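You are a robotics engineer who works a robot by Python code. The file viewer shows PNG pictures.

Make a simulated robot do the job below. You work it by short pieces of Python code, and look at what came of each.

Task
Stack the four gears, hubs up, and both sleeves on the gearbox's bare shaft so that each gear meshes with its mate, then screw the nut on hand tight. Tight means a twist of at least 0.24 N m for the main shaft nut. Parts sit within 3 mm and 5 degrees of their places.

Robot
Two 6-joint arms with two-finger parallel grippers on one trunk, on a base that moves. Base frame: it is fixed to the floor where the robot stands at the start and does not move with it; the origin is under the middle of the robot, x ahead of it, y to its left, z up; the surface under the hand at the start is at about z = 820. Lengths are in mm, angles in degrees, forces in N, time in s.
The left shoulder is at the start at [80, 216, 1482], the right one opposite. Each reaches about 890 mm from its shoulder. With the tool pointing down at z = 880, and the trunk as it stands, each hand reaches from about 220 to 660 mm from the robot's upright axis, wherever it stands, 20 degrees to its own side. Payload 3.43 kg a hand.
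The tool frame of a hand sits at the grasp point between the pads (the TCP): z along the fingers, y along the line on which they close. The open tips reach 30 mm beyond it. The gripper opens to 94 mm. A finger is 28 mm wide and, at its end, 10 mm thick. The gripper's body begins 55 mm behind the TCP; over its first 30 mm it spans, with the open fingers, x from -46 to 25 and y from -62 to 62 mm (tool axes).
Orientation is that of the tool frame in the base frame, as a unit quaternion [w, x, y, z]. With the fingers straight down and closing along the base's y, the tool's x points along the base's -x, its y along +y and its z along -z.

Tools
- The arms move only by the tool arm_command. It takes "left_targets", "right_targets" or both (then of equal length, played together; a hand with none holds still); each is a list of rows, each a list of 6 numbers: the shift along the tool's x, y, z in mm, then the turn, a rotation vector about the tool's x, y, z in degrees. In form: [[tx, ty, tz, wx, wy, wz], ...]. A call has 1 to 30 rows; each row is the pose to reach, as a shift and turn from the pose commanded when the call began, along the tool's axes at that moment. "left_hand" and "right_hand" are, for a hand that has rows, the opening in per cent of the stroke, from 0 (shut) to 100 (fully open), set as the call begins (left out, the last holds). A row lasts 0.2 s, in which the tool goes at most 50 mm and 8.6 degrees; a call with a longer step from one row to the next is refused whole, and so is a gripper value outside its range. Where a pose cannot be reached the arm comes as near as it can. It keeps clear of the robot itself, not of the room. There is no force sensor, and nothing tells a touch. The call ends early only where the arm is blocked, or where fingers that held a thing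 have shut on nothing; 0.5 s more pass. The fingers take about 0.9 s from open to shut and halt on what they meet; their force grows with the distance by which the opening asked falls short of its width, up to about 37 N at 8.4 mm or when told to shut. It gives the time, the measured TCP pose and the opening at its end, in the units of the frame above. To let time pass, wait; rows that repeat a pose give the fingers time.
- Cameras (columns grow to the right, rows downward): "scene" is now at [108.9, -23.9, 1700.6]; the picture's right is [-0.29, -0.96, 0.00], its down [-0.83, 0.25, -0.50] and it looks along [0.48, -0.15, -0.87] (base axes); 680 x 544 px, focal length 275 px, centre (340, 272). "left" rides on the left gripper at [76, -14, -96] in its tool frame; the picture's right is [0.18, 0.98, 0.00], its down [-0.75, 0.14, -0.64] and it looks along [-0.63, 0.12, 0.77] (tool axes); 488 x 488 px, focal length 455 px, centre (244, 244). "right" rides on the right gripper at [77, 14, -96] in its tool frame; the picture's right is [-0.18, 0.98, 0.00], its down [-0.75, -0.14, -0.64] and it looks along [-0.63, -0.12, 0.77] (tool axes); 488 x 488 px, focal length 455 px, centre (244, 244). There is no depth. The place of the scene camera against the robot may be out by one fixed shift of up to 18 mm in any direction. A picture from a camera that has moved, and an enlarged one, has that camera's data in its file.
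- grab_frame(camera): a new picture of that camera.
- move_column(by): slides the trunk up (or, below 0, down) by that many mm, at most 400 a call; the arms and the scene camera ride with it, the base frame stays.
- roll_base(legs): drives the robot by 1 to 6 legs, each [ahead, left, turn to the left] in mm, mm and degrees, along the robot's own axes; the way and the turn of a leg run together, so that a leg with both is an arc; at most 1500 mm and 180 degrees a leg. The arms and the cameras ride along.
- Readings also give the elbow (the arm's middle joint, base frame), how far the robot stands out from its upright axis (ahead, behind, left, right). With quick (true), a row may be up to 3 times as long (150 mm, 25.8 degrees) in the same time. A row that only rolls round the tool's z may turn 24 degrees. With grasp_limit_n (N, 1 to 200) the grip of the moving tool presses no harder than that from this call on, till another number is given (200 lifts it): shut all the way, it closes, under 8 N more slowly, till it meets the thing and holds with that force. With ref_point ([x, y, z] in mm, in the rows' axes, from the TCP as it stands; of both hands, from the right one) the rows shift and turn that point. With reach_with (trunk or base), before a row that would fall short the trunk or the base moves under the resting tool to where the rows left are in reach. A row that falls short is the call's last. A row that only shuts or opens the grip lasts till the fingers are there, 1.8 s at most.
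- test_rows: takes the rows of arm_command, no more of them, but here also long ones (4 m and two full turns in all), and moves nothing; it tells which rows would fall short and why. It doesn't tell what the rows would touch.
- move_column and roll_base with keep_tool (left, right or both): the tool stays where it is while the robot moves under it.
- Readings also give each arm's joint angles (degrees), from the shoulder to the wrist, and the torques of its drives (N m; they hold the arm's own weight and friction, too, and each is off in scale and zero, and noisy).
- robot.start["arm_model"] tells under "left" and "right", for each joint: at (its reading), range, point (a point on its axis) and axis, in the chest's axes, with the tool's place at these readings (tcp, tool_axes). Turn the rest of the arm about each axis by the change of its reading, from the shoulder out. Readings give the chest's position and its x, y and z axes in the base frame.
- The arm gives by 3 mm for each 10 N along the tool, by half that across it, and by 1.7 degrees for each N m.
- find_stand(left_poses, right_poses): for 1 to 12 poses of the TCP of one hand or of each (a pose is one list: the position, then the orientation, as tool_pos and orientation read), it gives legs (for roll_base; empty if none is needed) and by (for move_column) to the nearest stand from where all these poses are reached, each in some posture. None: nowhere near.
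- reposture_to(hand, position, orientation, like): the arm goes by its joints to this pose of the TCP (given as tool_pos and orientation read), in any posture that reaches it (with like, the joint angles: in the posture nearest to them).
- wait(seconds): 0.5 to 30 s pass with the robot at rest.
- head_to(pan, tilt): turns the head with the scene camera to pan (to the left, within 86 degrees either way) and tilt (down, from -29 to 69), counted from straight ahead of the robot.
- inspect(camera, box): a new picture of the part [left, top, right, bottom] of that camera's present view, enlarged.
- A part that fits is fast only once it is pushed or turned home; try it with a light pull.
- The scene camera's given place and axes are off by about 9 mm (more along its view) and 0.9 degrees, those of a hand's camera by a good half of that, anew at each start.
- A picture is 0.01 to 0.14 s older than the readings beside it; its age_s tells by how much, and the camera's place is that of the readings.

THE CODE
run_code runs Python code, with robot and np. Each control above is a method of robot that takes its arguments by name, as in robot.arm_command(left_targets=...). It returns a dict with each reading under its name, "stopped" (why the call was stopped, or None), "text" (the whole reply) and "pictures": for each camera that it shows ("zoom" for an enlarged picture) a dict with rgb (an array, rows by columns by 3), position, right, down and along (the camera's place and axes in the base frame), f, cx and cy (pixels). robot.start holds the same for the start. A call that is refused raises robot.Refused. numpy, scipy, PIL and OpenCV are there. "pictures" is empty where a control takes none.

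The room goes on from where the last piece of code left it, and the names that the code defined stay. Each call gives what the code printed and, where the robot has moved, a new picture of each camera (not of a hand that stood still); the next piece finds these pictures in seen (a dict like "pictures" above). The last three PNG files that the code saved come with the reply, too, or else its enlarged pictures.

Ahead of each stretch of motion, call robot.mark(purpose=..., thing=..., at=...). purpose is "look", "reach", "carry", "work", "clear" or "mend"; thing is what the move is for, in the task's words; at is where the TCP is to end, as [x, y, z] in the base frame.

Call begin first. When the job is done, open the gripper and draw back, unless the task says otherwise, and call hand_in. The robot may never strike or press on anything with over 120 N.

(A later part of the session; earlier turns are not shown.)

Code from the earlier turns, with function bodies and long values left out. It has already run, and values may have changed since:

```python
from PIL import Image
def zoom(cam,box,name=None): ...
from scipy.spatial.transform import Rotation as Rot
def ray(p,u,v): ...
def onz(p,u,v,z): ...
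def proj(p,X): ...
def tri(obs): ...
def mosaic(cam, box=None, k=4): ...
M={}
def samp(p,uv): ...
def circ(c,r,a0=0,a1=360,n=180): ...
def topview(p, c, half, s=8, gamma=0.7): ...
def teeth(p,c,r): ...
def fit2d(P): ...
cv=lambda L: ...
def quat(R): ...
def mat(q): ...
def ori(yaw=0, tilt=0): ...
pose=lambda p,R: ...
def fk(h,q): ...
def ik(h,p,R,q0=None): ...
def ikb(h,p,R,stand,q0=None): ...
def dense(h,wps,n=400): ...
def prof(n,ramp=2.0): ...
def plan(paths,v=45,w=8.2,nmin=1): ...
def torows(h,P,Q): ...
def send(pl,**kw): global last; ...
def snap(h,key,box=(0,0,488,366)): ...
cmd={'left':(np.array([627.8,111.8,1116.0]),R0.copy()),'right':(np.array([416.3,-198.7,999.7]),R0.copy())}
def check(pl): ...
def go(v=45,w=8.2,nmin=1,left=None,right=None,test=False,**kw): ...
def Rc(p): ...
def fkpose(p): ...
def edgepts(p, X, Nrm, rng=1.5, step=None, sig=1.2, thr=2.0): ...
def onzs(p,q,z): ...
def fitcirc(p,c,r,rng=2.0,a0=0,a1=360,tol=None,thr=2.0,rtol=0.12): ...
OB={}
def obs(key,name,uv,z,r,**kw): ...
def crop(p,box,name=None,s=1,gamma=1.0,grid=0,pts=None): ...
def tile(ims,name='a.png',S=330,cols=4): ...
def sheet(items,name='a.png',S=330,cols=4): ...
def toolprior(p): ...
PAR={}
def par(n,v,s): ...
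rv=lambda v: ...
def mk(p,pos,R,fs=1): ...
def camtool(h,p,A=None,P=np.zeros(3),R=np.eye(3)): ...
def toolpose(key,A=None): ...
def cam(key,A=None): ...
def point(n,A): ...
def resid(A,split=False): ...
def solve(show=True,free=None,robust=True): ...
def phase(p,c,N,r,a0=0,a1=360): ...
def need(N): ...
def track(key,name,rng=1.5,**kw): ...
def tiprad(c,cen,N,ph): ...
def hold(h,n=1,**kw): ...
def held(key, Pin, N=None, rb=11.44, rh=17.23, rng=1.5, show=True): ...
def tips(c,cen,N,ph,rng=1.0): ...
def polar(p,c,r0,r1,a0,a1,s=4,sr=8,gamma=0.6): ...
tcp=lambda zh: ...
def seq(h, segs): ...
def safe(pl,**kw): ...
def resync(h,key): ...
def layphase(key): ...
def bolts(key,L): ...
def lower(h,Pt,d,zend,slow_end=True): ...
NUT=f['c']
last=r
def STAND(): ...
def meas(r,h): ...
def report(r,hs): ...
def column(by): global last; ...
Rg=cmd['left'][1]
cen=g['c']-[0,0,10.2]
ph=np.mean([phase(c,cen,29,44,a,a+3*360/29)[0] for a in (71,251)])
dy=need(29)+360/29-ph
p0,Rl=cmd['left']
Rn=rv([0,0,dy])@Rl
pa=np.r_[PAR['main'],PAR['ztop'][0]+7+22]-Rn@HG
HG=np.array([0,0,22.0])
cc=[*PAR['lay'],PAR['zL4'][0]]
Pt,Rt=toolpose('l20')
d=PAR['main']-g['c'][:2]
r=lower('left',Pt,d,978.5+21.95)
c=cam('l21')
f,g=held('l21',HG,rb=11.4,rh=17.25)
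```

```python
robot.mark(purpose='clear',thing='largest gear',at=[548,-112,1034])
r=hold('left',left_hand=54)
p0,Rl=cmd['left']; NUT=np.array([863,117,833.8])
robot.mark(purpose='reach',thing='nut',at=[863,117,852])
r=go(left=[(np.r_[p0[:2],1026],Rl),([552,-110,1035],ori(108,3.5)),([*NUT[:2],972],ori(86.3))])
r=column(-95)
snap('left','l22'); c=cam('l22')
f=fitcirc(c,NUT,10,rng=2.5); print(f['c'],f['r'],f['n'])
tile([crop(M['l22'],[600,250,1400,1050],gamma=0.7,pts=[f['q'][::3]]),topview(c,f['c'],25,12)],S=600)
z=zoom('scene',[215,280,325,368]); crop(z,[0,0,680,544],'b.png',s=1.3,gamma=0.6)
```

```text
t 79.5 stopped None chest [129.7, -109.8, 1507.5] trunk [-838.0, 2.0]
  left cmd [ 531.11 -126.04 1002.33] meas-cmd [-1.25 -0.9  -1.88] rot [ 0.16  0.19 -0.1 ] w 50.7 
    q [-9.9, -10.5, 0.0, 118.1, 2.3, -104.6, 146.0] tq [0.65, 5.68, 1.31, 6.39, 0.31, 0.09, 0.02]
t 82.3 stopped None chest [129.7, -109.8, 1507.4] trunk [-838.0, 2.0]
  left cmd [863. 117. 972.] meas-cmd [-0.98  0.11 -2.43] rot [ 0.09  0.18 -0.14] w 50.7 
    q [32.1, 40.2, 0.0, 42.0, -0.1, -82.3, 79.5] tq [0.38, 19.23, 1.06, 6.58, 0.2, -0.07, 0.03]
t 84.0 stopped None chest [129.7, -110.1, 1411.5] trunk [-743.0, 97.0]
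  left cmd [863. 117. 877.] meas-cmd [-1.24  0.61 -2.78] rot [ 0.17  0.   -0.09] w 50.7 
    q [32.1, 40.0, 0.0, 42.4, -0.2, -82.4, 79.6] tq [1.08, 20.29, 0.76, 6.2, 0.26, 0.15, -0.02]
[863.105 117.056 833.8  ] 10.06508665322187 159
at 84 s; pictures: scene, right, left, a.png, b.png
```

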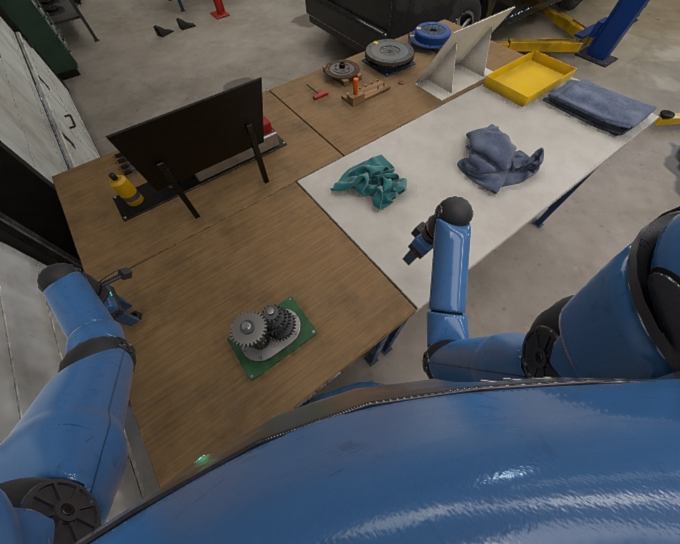

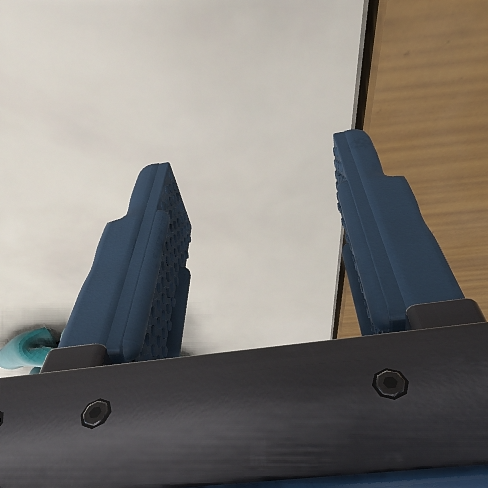

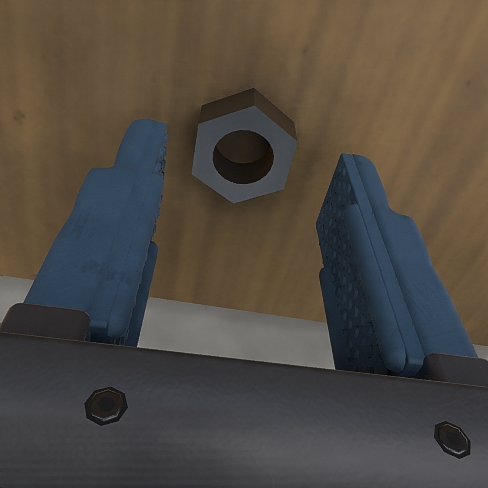

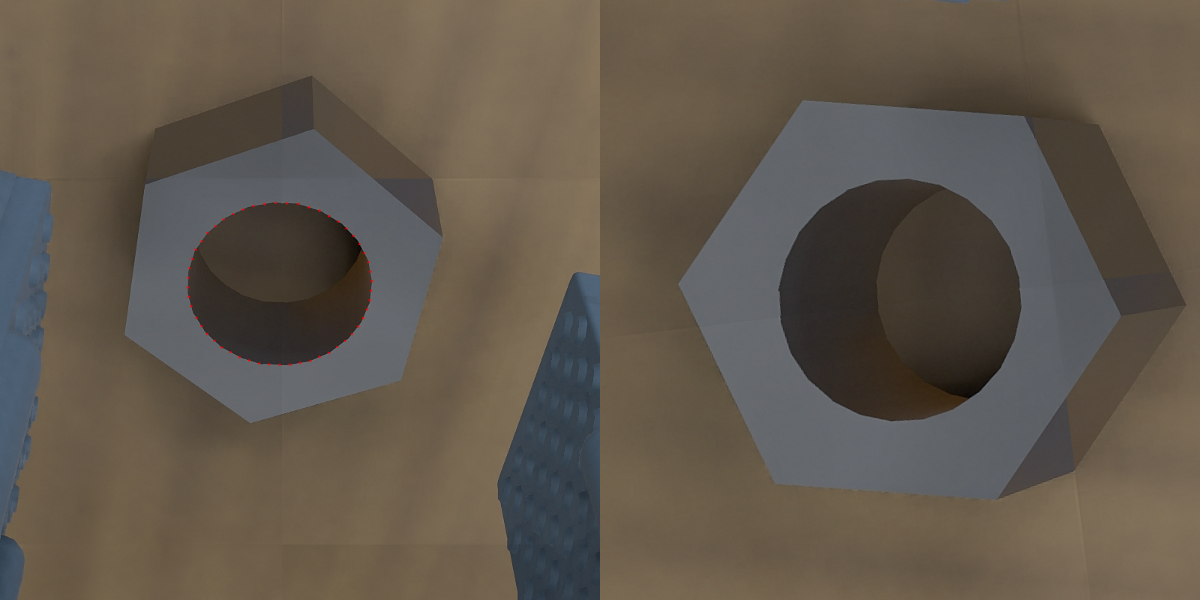

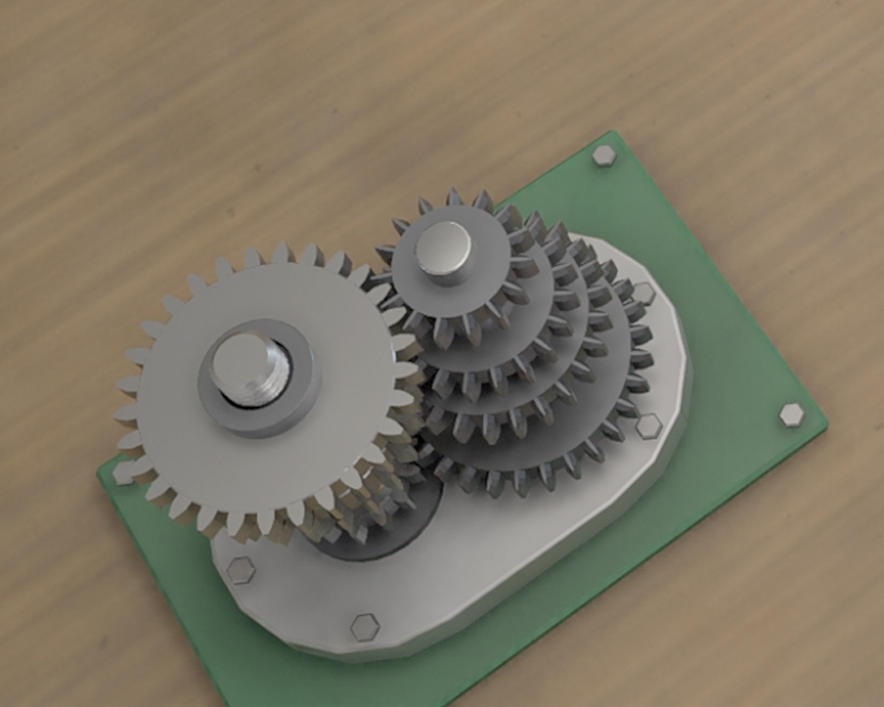

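```python
resync('left','l22'); cmd['left']=(cmd['left'][0],rv([0.16,0.12,-0.08])@cmd['left'][1]); Rl=ori(85.9); HN=np.array([0,0,19.0])
r=go(left=[(f['c']+[0,0,19],Rl)],v=16)
snap('left','l23',(122,0,366,366)); c=cam('l23'); Pt,Rt=toolpose('l23')
def nutfit(key,z=19.0):
    c=cam(key); Pt,Rt=toolpose(key); f=fitcirc(c,Pt+Rt@[0,0,z],10.06,rng=1.5)
    X=c['position']+(f['c']-c['position'])*10.065/f['r']; print(key,'nut top',X.round(2),'in tool',(Rt.T@(X-Pt)).round(2),f['n']); return X,Rt.T@(X-Pt)
X,HN=nutfit('l23'); d=Rt@[HN[0],HN[1],0]; assert np.linalg.norm(d)<2.5
if abs(HN[0])>0.35: r=send({'left':([cmd['left'][0]+d]*3,[Rl]*3)},left_hand=0)
else: r=hold('left',left_hand=0)
assert 29<r['left_width']<34
robot.mark(purpose='carry',thing='nut',at=[530,-127,1022])
r=column(95)
Rn=ori(127); pa=np.r_[PAR['main'],PAR['ztop'][0]+6+33]
r=go(left=[([590,-83,1028],ori(120)),(pa,Rn)],v=45)
snap('left','l24'); track('l24','topf',2.5,a0=60,a1=190); X,HN=nutfit('l24'); c=cam('l24')
crop(M['l24'],[300,0,1700,1200],'a.png',s=0.8,gamma=0.7,pts=[proj(c,np.array([point('b%d'%i,PAR) for i in range(1,9)])),OB['l24','topf'][::4],proj(c,circ(X,10.065,n=40)),proj(c,circ([*PAR['main'],978],17.2,n=40))])
```

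```text
t 85.0 stopped None chest [129.9, -110.2, 1411.5] trunk [-743.0, 97.0]
  left cmd [863.11 117.06 852.8 ] meas-cmd [ 0.07 -0.96 -0.59] rot [-0.14 -0.18  0.29] w 50.7 
    q [32.1, 43.0, 0.0, 32.6, 0.2, -75.5, 79.5] tq [1.04, 20.18, 0.99, 6.66, 0.36, 0.03, -0.04]
l23 nut top [862.39 116.3  833.46] in tool [ 0.07  0.88 18.45] 159
t 85.9 stopped None chest [129.7, -110.2, 1411.5] trunk [-743.0, 97.0]
  left cmd [863.11 117.06 852.8 ] meas-cmd [ 1.25 -0.91 -0.39] rot [-0.14 -0.19  0.3 ] w 31.1 
    q [32.1, 43.3, 0.0, 32.1, 0.2, -75.3, 79.5] tq [0.51, 20.08, 1.19, 6.02, 0.31, 0.02, -0.02]
t 87.6 stopped None chest [129.0, -110.7, 1506.9] trunk [-838.0, 2.0]
  left cmd [863.11 117.06 947.8 ] meas-cmd [ 0.47 -0.91 -0.27] rot [-0.1  -0.14  0.29] w 31.1 
    q [32.1, 43.0, 0.0, 32.6, 0.2, -75.5, 79.5] tq [0.68, 20.16, 1.32, 6.71, 0.29, -0.02, 0.0]
t 90.4 stopped None chest [128.6, -110.8, 1507.0] trunk [-838.0, 2.0]
  left cmd [ 529.86 -127.36 1031.25] meas-cmd [ 0.47 -1.56  0.58] rot [-0.28 -0.34  0.04] w 31.1 
    q [-11.7, -7.4, 0.0, 121.2, 0.0, -113.4, 164.2] tq [1.47, 6.5, 1.2, 6.73, 0.33, -0.01, -0.05]
l24 topf d [-0.29 -0.08] r 8.01 [8.] 144
l24 nut top [ 530.51 -128.54 1013.2 ] in tool [ 0.01 -0.   18.57] 134
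at 90 s; pictures: scene, right, left, a.png
```

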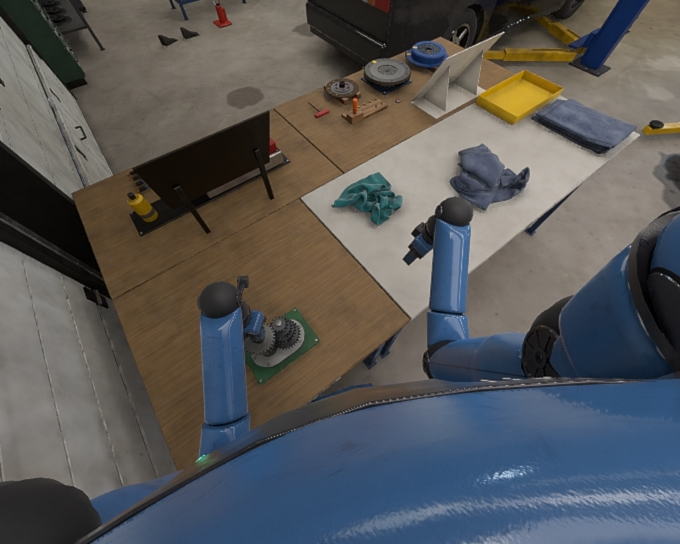

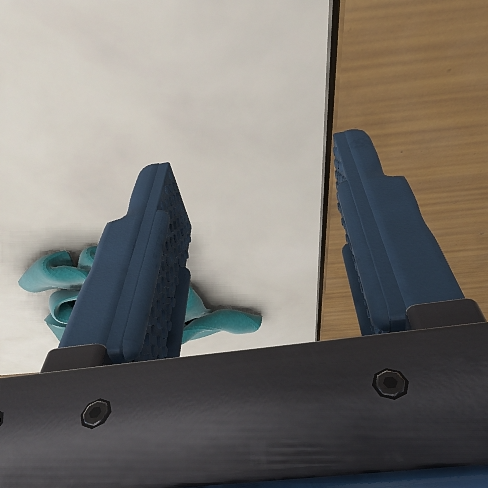

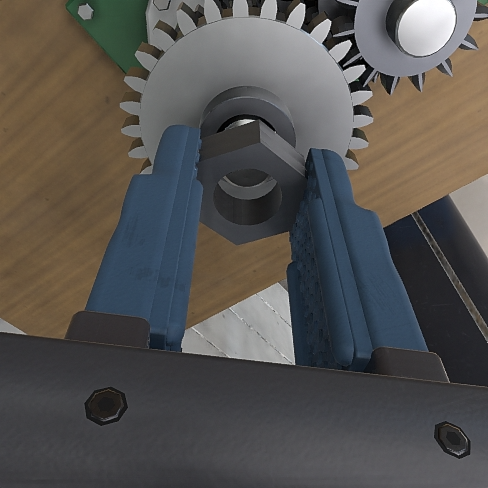

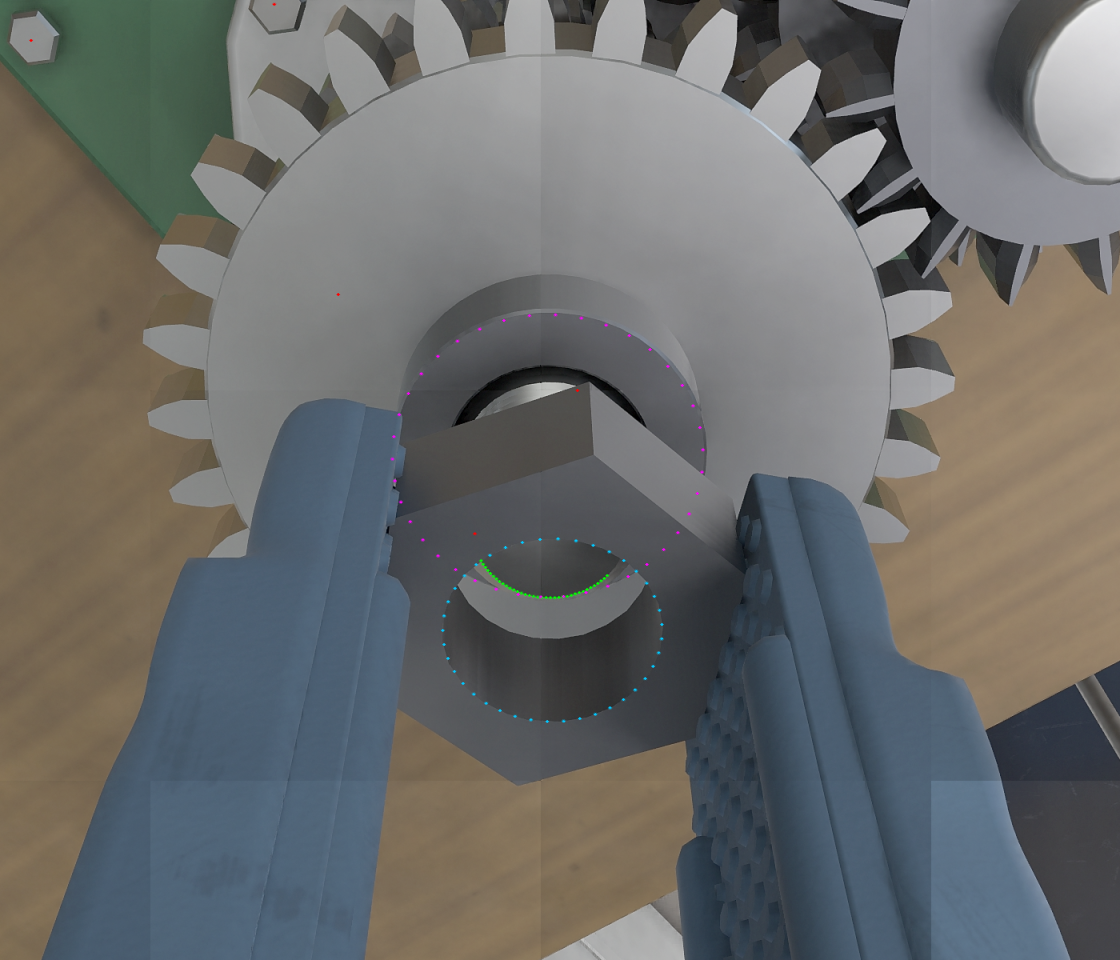

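```python
track('l24','L4',1.0,a0=30,a1=170); bolts('l24',[(300+33/0.8,40/0.8)]); solve(['v_l24'],free=['v_l24'])
X,HN=nutfit('l24'); Pt,Rt=toolpose('l24'); print('tilt',np.degrees(Rot.from_matrix(Rt@cmd['left'][1].T).as_rotvec()))
c=cam('l21')
for z in (991,990,989,988,987): print(z,np.linalg.norm(onz(c,300+485/0.7,514/0.7,z)[:2]-PAR['main']))
f=fitcirc(cam('l7'),[*PAR['main'],988.5],10,rng=0.6,a0=100,a1=260,thr=1); print(f['c'],f['r'])
tips(cam('l24'),[*PAR['main'],968],29,need(29))
cmd['left']=(Pt.copy(),rv([-0.2,-0.25,0.1])@cmd['left'][1]); Rn=ori(127)
zt=PAR['ztop'][0]-4.5+14+HN[2]; print(zt)
P=[np.r_[PAR['main'],z] for z in Pt[2]+(zt-Pt[2])*np.array([0.18,0.42,0.64,0.8,0.92,1])]
r=safe({'left':(P,[Rn]*len(P))})
def look(key,L4=None):
    snap('left',key,(0,0,488,366)); c=cam(key); Pt,Rt=toolpose(key)
    return c
c=look('l25'); track('l25','L4',1.2,a0=30,a1=170); track('l25','topf',1.2,a0=60,a1=190); solve(['v_l25'],free=['v_l25']); X,HN=nutfit('l25'); print('tool-cmd',toolpose('l25')[0]-cmd['left'][0])
crop(M['l25'],[600,350,1400,1150],'a.png',s=1,gamma=0.6)
```

```text
l24 L4 d [-0.27 -0.24] r 18.76 [18.75] 149
b5 [-2.42   0.472]
v_l24 [ 0.147  0.19  -0.299  0.049 -0.012 -0.01 ] +- [0.14 0.08 0.18 0.05 0.05 0.05]
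cost 376.7229115145202 {('r0', 'g19_b'): 9.0, ('s0', 'g29_b'): 9.8, ('s0', 'g29_h'): 20.4, ('s0', 'g24_b'): 6.5, ('s0', 'g24_h'): 6.9, ('s0', 'g14_b'): 9.1, ('s0', 'g14_h'): 7.5, ('l2', 'g24_d'): 9.0, ('s0', 'sl2_b'): 6.8, ('l9', 'g24_b'): 7.4, ('l9', 'g24_d'): 17.5, ('l18', 'g29_b'): 51.0, ('l18', 'g29_d'): 9.6, ('right', 'tool'): 13.6, 'prior': 45.7}
l24 nut top [ 530.66 -128.34 1012.91] in tool [ 0.01  0.   18.57] 134
tilt [-0.213 -0.335  0.022]
991 10.385802598443453
990 9.831326329348054
989 9.276853317260231
988 8.722384183313762
987 8.16791971729726
[ 529.463 -127.406  988.5  ] 10.194871820725796
tips [ 530.31 -127.53] 46.381 14
1020.3198457165959
t 91.6 stopped None chest [128.7, -110.8, 1507.0] trunk [-838.0, 2.0]
  left cmd [ 529.86 -127.36 1020.32] meas-cmd [-0.35 -0.75 -0.29] rot [0.11 0.17 0.04] w 31.1 
    q [-11.6, -7.8, 0.0, 119.3, 0.0, -111.8, 164.1] tq [1.17, 5.94, 0.69, 6.8, 0.2, 0.17, -0.03]
l25 L4 d [-0.89 -0.11] r 18.72 [18.75] 152
l25 topf d [-0.93 -0.01] r 8.01 [8.] 160
v_l25 [ 0.739  0.167 -0.345 -0.001 -0.002 -0.009] +- [0.13 0.09 0.18 0.08 0.08 0.06]
cost 380.00804926621106 {('r0', 'g19_b'): 9.0, ('s0', 'g29_b'): 9.8, ('s0', 'g29_h'): 20.4, ('s0', 'g24_b'): 6.5, ('s0', 'g24_h'): 6.9, ('s0', 'g14_b'): 9.1, ('s0', 'g14_h'): 7.5, ('l2', 'g24_d'): 9.0, ('s0', 'sl2_b'): 6.8, ('l9', 'g24_b'): 7.4, ('l9', 'g24_d'): 17.5, ('l18', 'g29_b'): 51.0, ('l18', 'g29_d'): 9.6, ('right', 'tool'): 13.6, 'prior': 48.5}
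l25 nut top [ 530.26 -127.71 1001.54] in tool [ 0.29 -0.05 18.15] 151
tool-cmd [ 0.24  -0.199 -0.626]
at 92 s; pictures: scene, left, a.png
```

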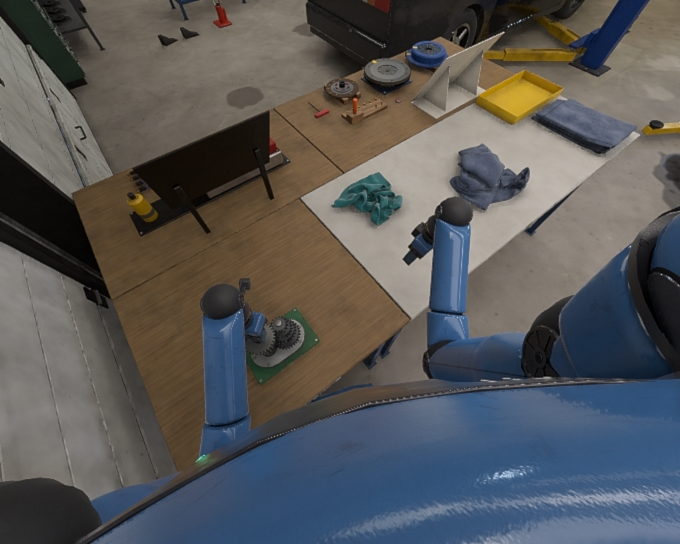

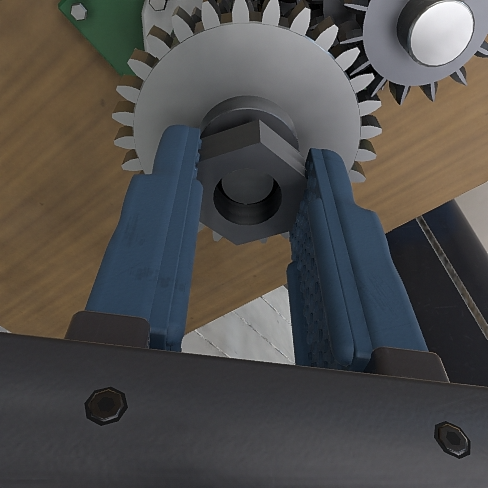

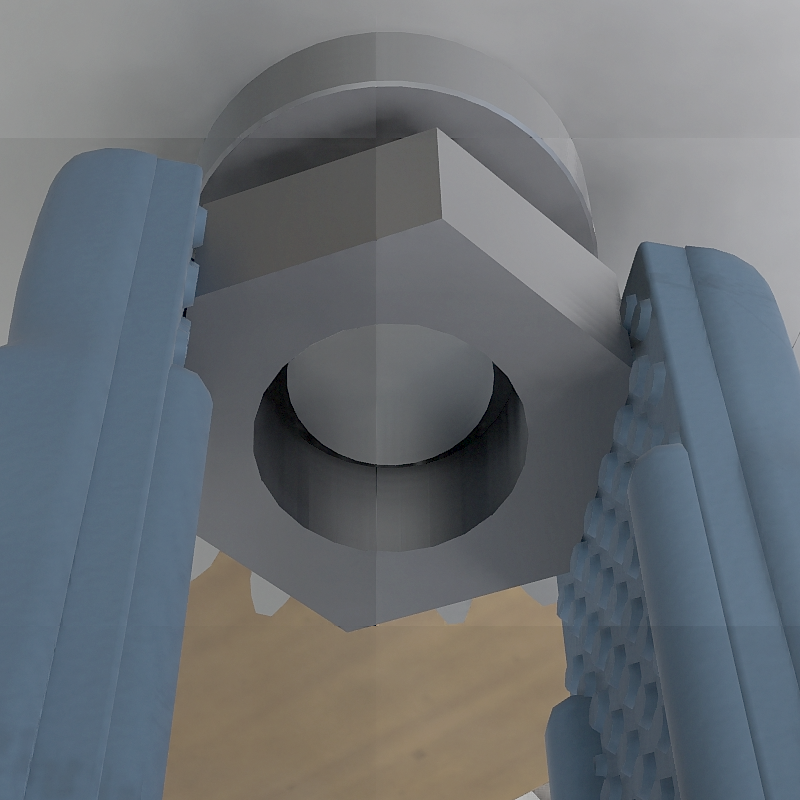

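```python
def roll(ang,dz=0,step=22,dxy=(0,0),**kw):
    global last
    n=1
    while prof(n,1.5)[1]*abs(ang)>step: n+=1
    s=prof(n,1.5)[0]; p0,R=cmd['left']; t=R.T@np.array([dxy[0],dxy[1],-dz])
    rows=[[*(round(float(a),4) for a in t*u),0,0,round(float(ang*u),4)] for u in s]
    tx=robot.test_rows(left_targets=rows)['text']; assert 'would fall short' not in tx,tx
    r=robot.arm_command(left_targets=rows,**kw); last=r
    cmd['left']=(p0+R@t,R@rv([0,0,ang])); report(r,['left'])
    if r['stopped'] or 'short' in r['text']: print(r['text'])
    return r
robot.mark(purpose='work',thing='nut',at=[530,-127,1011])
try:
    r=roll(328,2.8,dxy=(-0.2,0.2))
    c=look('l26'); track('l26','topf',2,a0=90,a1=230); X,HN=nutfit('l26'); tips(c,[*PAR['main'],968],29,need(29))
    crop(M['l26'],[600,350,1400,1150],'a.png',s=1,gamma=0.6)
except robot.Refused as e: print('refused',e)
```

```text
t 95.4 stopped None chest [128.8, -110.9, 1507.0] trunk [-838.0, 2.0]
  left cmd [ 529.66 -127.16 1017.52] meas-cmd [-0.41 -0.83 -0.89] rot [-0.   -0.12  0.23] w 31.1 
    q [-11.7, -8.1, 0.0, 119.0, -0.1, -110.8, -163.7] tq [0.93, 6.69, 0.72, 7.62, 0.18, 0.37, -0.08]
l26 topf d [-0.7   0.14] r 8.01 [8.] 160
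l26 nut top [ 529.44 -127.28  997.63] in tool [ 0.01 -0.03 18.67] 148
tips [ 529.79 -127.34] 46.429 20
at 95 s; pictures: scene, left, a.png
```

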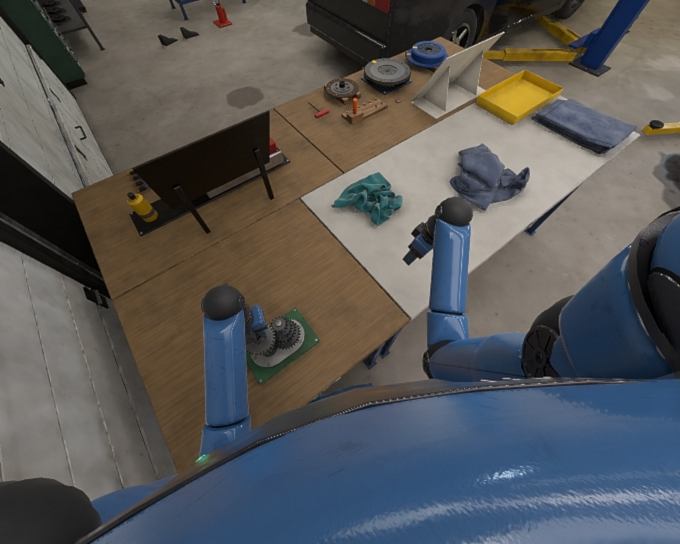

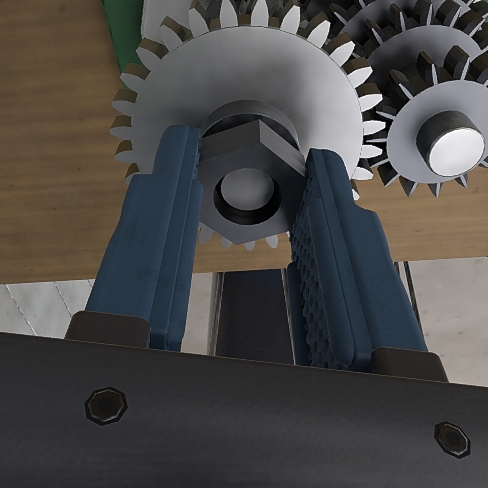

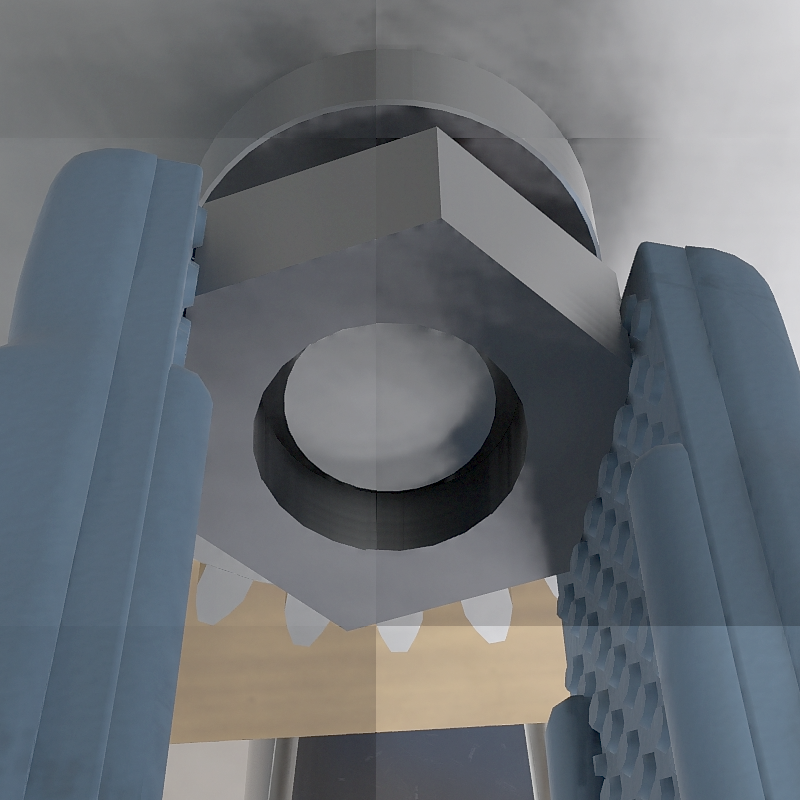

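```python
def nutstate(key,zn):
    c=cam(key); Pt,Rt=toolpose(key); yaw=np.degrees(np.arctan2(-Rt[1,0],-Rt[0,0]))
    t=fitcirc(c,[*PAR['main'],PAR['ztop'][0]],8,rng=1.2,a0=yaw-75,a1=yaw+75,thr=1)
    n=fitcirc(c,[*t['c'][:2],zn],10.06,rng=1.2,thr=1); o=c['position']; u=(t['c']-o)[:2]; s=(u@u)/((n['c']-o)[:2]@u); X=o+(n['c']-o)*s
    print(key,'nut top above shaft top',round(X[2]-PAR['ztop'][0],2),'r',round(n['r']*s,3),round(t['r'],3),n['n'],t['n'],'in tool',(Rt.T@(X-Pt)).round(2)); return X,Rt.T@(X-Pt)
def hexang(key,X,guess):
    c=cam(key); out=[]
    for k in range(6):
        a=np.radians(guess+60*k); nv=np.array([np.cos(a),np.sin(a),0]); tv=np.array([-nv[1],nv[0],0]); s=np.linspace(-7,7,30)
        q,ok=edgepts(c,X+16*nv+s[:,None]*tv,np.tile(nv,(30,1)),1.2,thr=0.8)
        if ok.sum()<20: continue
        P=onzs(c,q[ok],X[2])-X; co=np.polyfit(P@tv,P@nv,1); e=np.std(np.polyval(co,P@tv)-P@nv)
        if e<0.05: out.append(guess-np.degrees(np.arctan(co[0])))
    print(key,'flat normal',np.round(out,2)); return np.median(out) if out else None
def yawnow(): R=cmd['left'][1]; return np.degrees(np.arctan2(-R[1,0],-R[0,0]))
nutstate('l25',1001.2); X,HN=nutstate('l26',997.7); hexang('l26',X,(yawnow()+90)%60)
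r=hold('left',left_hand=48)
r=roll(-300,0.5,step=23.5)
c=look('l27'); X,HN=nutstate('l27',997.7); hexang('l27',X,(yawnow()+90)%60)
crop(M['l27'],[600,350,1400,1150],'a.png',s=1,gamma=0.6)
```

```text
l25 nut top above shaft top 8.48 r 10.139 7.99 156 160 in tool [-0.26  0.05 18.96]
l26 nut top above shaft top 4.97 r 10.101 8.018 149 160 in tool [-0.26  0.02 19.08]
l26 flat normal [9.29]
t 95.9 stopped None chest [128.6, -110.8, 1507.0] trunk [-838.0, 2.0]
  left cmd [ 529.66 -127.16 1017.52] meas-cmd [ 0.01 -1.39  0.07] rot [-0.04 -0.17  0.23] w 45.0 
    q [-11.7, -8.0, 0.0, 119.1, -0.1, -110.9, -163.7] tq [0.84, 6.45, 1.03, 6.76, 0.24, 0.01, 0.05]
t 99.4 stopped None chest [128.5, -110.6, 1507.0] trunk [-838.0, 2.0]
  left cmd [ 529.66 -127.16 1017.02] meas-cmd [-0.64  0.07 -0.54] rot [0.13 0.09 0.08] w 45.0 
    q [-11.6, -8.1, 0.0, 119.0, -0.1, -111.1, 136.1] tq [1.11, 6.19, 1.07, 6.83, 0.29, -0.04, -0.06]
l27 nut top above shaft top 4.99 r 10.075 8.005 152 160 in tool [ 0.73 -0.12 19.13]
l27 flat normal [9.07 9.2  9.21 9.21 9.18]
at 99 s; pictures: scene, left, a.png
```

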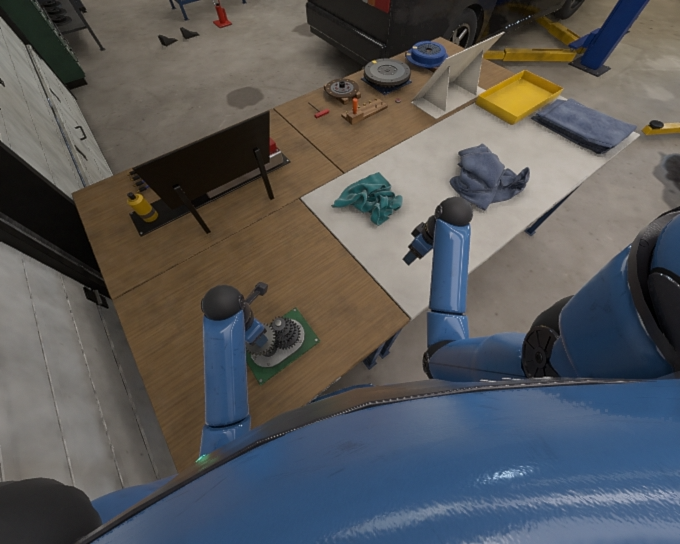

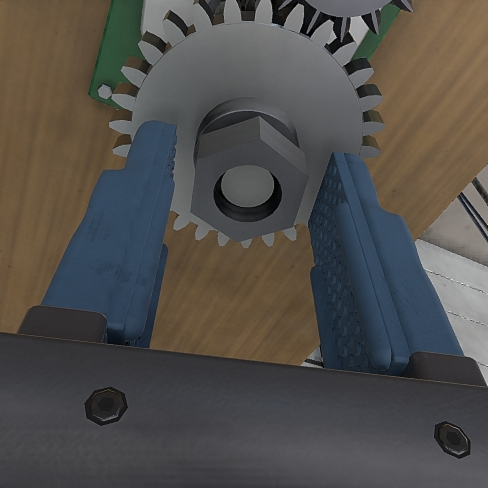

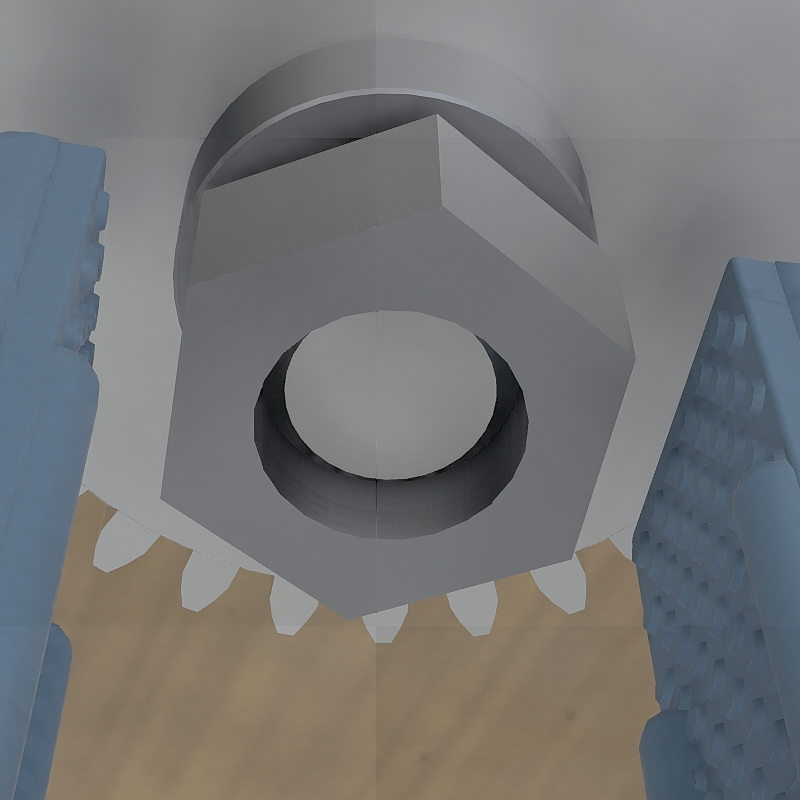

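```python
def regrip(HN):
    p0,R=cmd['left']
    if abs(HN[0])>0.45: return send({'left':([p0+R@[HN[0]*0.8,0,0]]*3,[R]*3)},left_hand=0)
    return hold('left',left_hand=0)
r=regrip(HN); assert 29<r['left_width']<33
r=roll(300,3.2)
c=look('l28'); X,HN=nutstate('l28',994); hexang('l28',X,(yawnow()+90)%60)
crop(M['l28'],[600,350,1400,1150],'a.png',s=1,gamma=0.6)
```

```text
t 100.5 stopped None chest [128.7, -110.8, 1507.0] trunk [-838.0, 2.0]
  left cmd [ 529.75 -127.74 1017.02] meas-cmd [ 0.35 -0.49 -0.74] rot [0.07 0.01 0.08] w 31.2 
    q [-11.7, -8.0, 0.0, 118.9, -0.1, -110.9, 136.2] tq [0.5, 5.23, 1.47, 6.58, 0.31, 0.0, 0.02]
t 103.9 stopped None chest [128.6, -110.0, 1506.5] trunk [-838.0, 2.0]
  left cmd [ 529.75 -127.74 1013.82] meas-cmd [ 0.46 -0.24  0.3 ] rot [0.04 0.08 0.04] w 31.2 
    q [-11.6, -8.0, 0.0, 118.6, 0.0, -110.7, -163.9] tq [0.78, 4.27, 1.14, 5.05, 0.38, 0.24, -0.12]
l28 nut top above shaft top 3.7 r 10.057 7.983 143 160 in tool [-0.03 -0.04 18.38]
l28 flat normal [9.35]
at 104 s; pictures: scene, left, a.png
```

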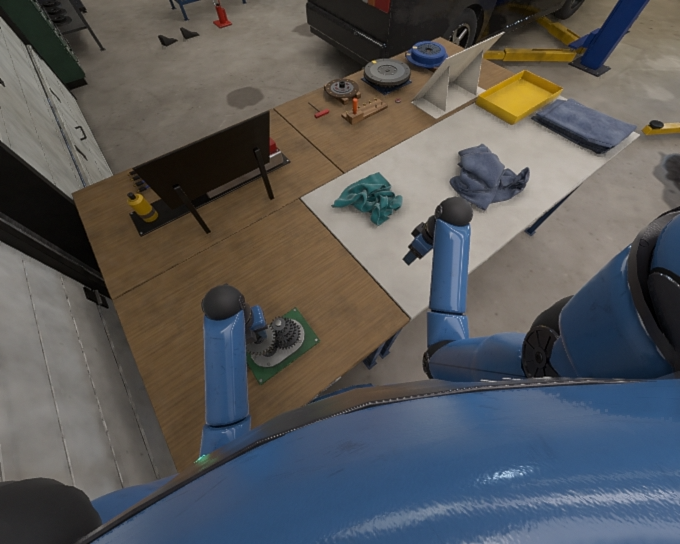

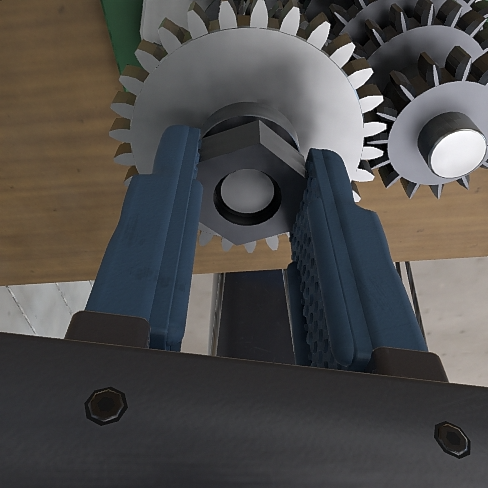

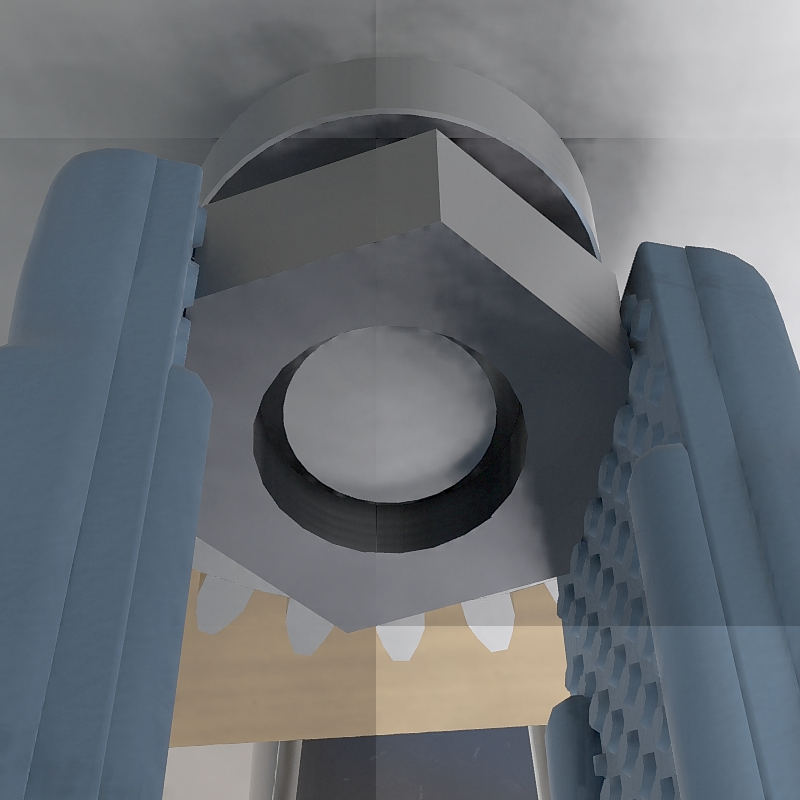

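```python
def windback(key,dz,zn):
    hold('left',left_hand=48); roll(-300,dz,step=23.5)
    snap('left',key,(122,0,366,366)); X,HN=nutstate(key,zn); a=hexang(key,X,(yawnow()+90)%60)
    assert a is not None and abs(a-(yawnow()+90)%60)<3 and np.abs(HN[:2]).max()<2
    r=regrip(HN); assert 29<r['left_width']<33
windback('l29',-1.4,996)
r=roll(300,1.25); snap('left','l30',(122,0,366,366)); X,HN=nutstate('l30',994.7)
assert r['left_width']<31.8 and abs(r['left_joint torques'][6])<0.25
windback('l31',0,994.7)
r=roll(300,1.25); c=look('l32'); X,HN=nutstate('l32',993.5); hexang('l32',X,(yawnow()+90)%60)
crop(M['l32'],[600,350,1400,1150],'a.png',s=1,gamma=0.6)
crop(M['l31'],[700,380,1300,1020],'b.png',s=2,gamma=0.6,grid=50)
```

```text
t 104.6 stopped None chest [129.9, -109.4, 1505.3] trunk [-838.0, 2.0]
  left cmd [ 529.75 -127.74 1013.82] meas-cmd [ 0.73 -0.22 -2.26] rot [ 0.1   0.09 -0.07] w 45.3 
    q [-11.6, -8.1, 0.0, 118.3, 0.0, -110.3, -164.0] tq [0.57, 5.43, 0.98, 6.9, 0.22, 0.14, 0.06]
t 108.0 stopped None chest [129.6, -109.2, 1505.5] trunk [-838.0, 2.0]
  left cmd [ 529.75 -127.74 1015.22] meas-cmd [ 0.33  0.42 -1.54] rot [-0.13  0.16  0.34] w 45.3 
    q [-11.4, -8.1, 0.0, 118.7, 0.3, -110.7, 136.3] tq [0.52, 6.07, 0.91, 6.96, 0.21, 0.03, -0.07]
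l29 nut top above shaft top 3.73 r 10.007 7.956 147 160 in tool [ 0.49 -0.01 17.99]
l29 flat normal [8.97 8.94 8.95 8.99]
t 109.2 stopped None chest [129.4, -109.1, 1505.5] trunk [-838.0, 2.0]
  left cmd [ 529.81 -128.13 1015.22] meas-cmd [ 0.4   0.37 -1.68] rot [-0.17  0.12 -0.01] w 31.2 
    q [-11.5, -8.0, 0.0, 118.6, 0.2, -110.7, 136.0] tq [0.64, 5.97, 1.11, 6.78, 0.23, 0.12, 0.01]
t 112.6 stopped None chest [129.4, -109.0, 1507.3] trunk [-838.0, 2.0]
  left cmd [ 529.81 -128.13 1013.97] meas-cmd [ 0.    0.22 -0.43] rot [ 0.13 -0.17 -0.14] w 31.2 
    q [-11.9, -8.1, 0.0, 118.5, -0.2, -110.3, -163.8] tq [0.33, 6.16, 1.2, 6.63, 0.86, 0.02, -0.03]
l30 nut top above shaft top 2.48 r 10.106 8.032 158 160 in tool [-0.65  0.02 18.84]
t 113.3 stopped None chest [128.4, -109.6, 1506.7] trunk [-838.0, 2.0]
  left cmd [ 529.81 -128.13 1013.97] meas-cmd [-0.8  -1.24 -1.42] rot [ 0.18 -0.14 -0.25] w 45.2 
    q [-12.0, -8.1, 0.0, 118.4, -0.2, -110.3, -163.8] tq [0.78, 6.02, 0.65, 6.8, 0.23, 0.04, 0.0]
t 116.7 stopped None chest [128.7, -109.3, 1506.7] trunk [-838.0, 2.0]
  left cmd [ 529.81 -128.13 1013.97] meas-cmd [-0.4   0.59 -0.69] rot [ 0.26 -0.01  0.15] w 45.2 
    q [-11.8, -8.0, 0.0, 118.4, -0.2, -110.6, 136.4] tq [0.57, 6.07, 1.31, 6.95, 0.19, 0.05, -0.01]
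l31 nut top above shaft top 2.48 r 10.088 8.015 160 160 in tool [-0.27  0.08 18.79]
l31 flat normal [8.72 8.78 8.74]
t 117.6 stopped None chest [128.4, -109.4, 1506.7] trunk [-838.0, 2.0]
  left cmd [ 529.81 -128.13 1013.97] meas-cmd [-0.62  0.51 -1.02] rot [ 0.4   0.16 -0.21] w 31.5 
    q [-11.8, -8.0, 0.0, 118.3, -0.2, -110.6, 136.0] tq [0.77, 5.89, 0.94, 6.66, 0.24, 0.21, -0.02]
t 121.0 stopped None chest [129.6, -109.7, 1507.9] trunk [-838.0, 2.0]
  left cmd [ 529.81 -128.13 1012.72] meas-cmd [ 0.75  0.75 -0.11] rot [ 0.03 -0.02 -0.16] w 31.4 
    q [-11.7, -8.3, 0.0, 118.4, -0.1, -110.1, -164.0] tq [0.74, 4.58, 0.89, 6.28, 0.92, -0.24, -0.09]
l32 nut top above shaft top 1.21 r 10.12 8.041 155 160 in tool [-0.65  0.05 19.  ]
l32 flat normal [8.84]
at 121 s; pictures: scene, a.png, b.png
```

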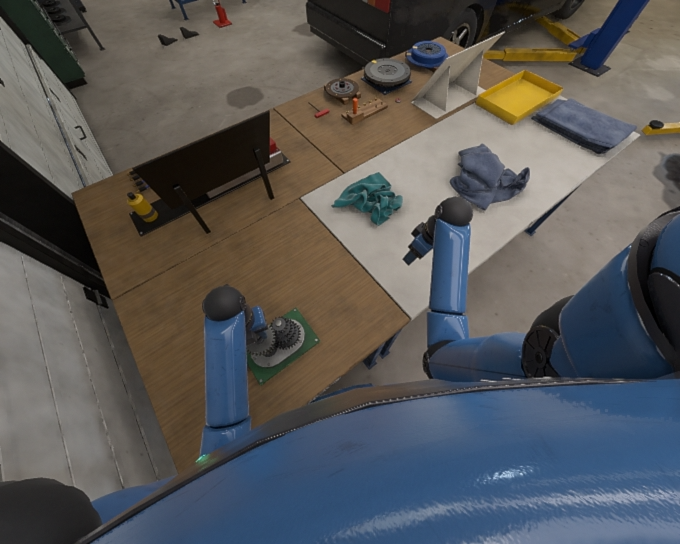

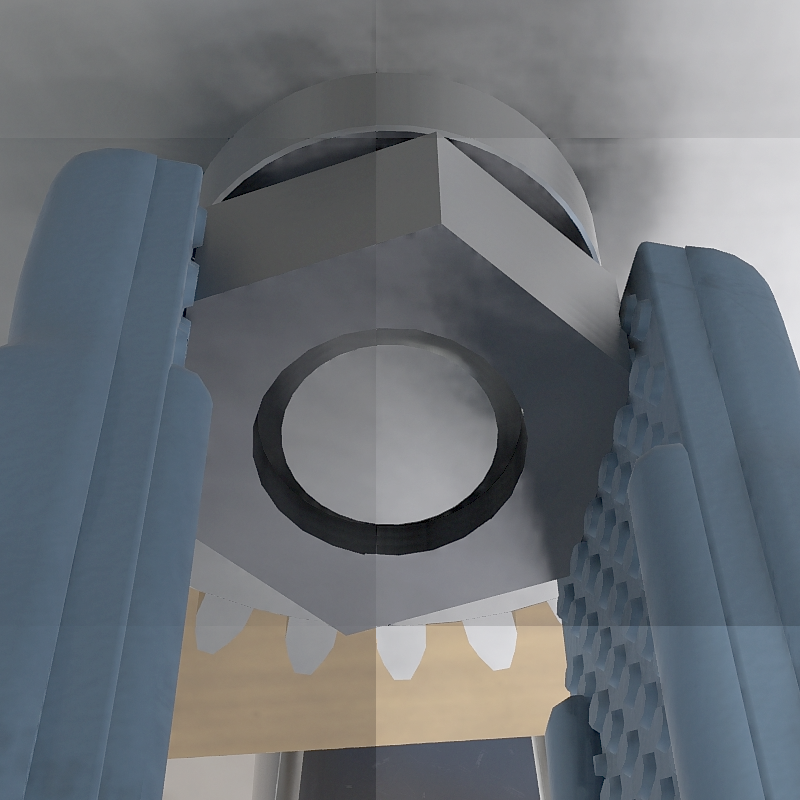

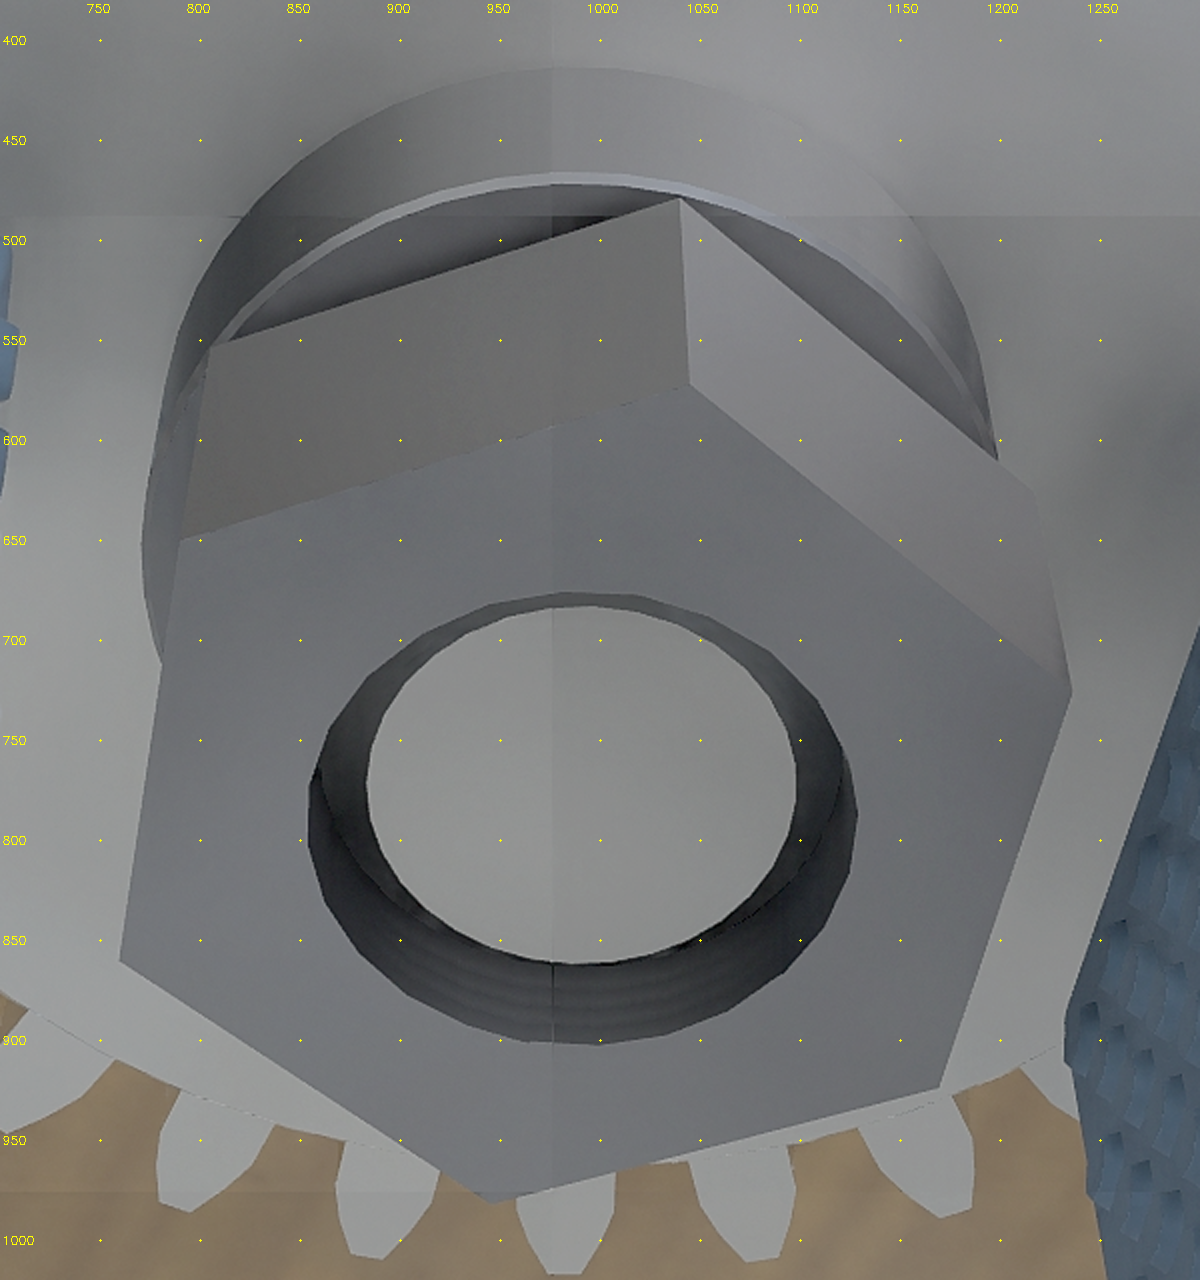

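```python
windback('l33',0,993.4)
r=roll(270,1.1,dxy=(0,0.4)); snap('left','l34',(122,0,366,366)); X,HN=nutstate('l34',992.3); hexang('l34',X,(yawnow()+90)%60); print('yaw',(yawnow()+90)%60)
crop(M['l34'],[600,350,1400,1150],'a.png',s=1,gamma=0.6)
```

```text
t 121.7 stopped None chest [128.1, -110.0, 1506.5] trunk [-838.0, 2.0]
  left cmd [ 529.81 -128.13 1012.72] meas-cmd [-0.98  0.05 -0.91] rot [ 0.03  0.03 -0.13] w 45.2 
    q [-11.7, -8.3, 0.0, 118.3, 0.0, -110.1, -163.9] tq [1.34, 6.25, 0.91, 6.34, 0.32, 0.01, 0.04]
t 125.2 stopped None chest [129.3, -110.3, 1506.1] trunk [-838.0, 2.0]
  left cmd [ 529.81 -128.13 1012.72] meas-cmd [ 0.49 -0.67 -1.01] rot [-0.13  0.17  0.31] w 45.2 
    q [-11.6, -8.1, 0.0, 118.1, 0.2, -110.0, 136.4] tq [1.09, 6.22, 1.06, 6.6, 0.28, 0.08, 0.02]
l33 nut top above shaft top 1.23 r 10.096 8.02 159 160 in tool [-0.87  0.13 17.83]
l33 flat normal [8.45 8.5  8.46]
t 126.3 stopped None chest [129.0, -110.1, 1506.1] trunk [-838.0, 2.0]
  left cmd [ 529.71 -127.45 1012.72] meas-cmd [ 0.04  0.7  -1.09] rot [-0.03  0.21  0.08] w 31.3 
    q [-11.4, -8.2, 0.0, 118.3, 0.2, -110.3, 136.0] tq [0.88, 6.0, 1.31, 6.41, 0.29, 0.23, -0.01]
t 129.5 stopped None chest [128.1, -109.9, 1506.4] trunk [-838.0, 2.0]
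  left cmd [ 529.71 -127.05 1011.62] meas-cmd [-0.56 -0.26 -0.74] rot [-0.02 -0.11 -0.31] w 31.0 
    q [-11.6, -8.4, 0.0, 118.3, 0.0, -109.8, -134.3] tq [2.14, 5.81, 1.0, 6.52, -0.25, 0.09, -0.04]
l34 nut top above shaft top 0.07 r 10.075 8.002 159 160 in tool [ 0.48  0.01 18.72]
l34 flat normal [38.25 38.36]
yaw 39.00000000000003
at 129 s; pictures: scene, left, a.png
```

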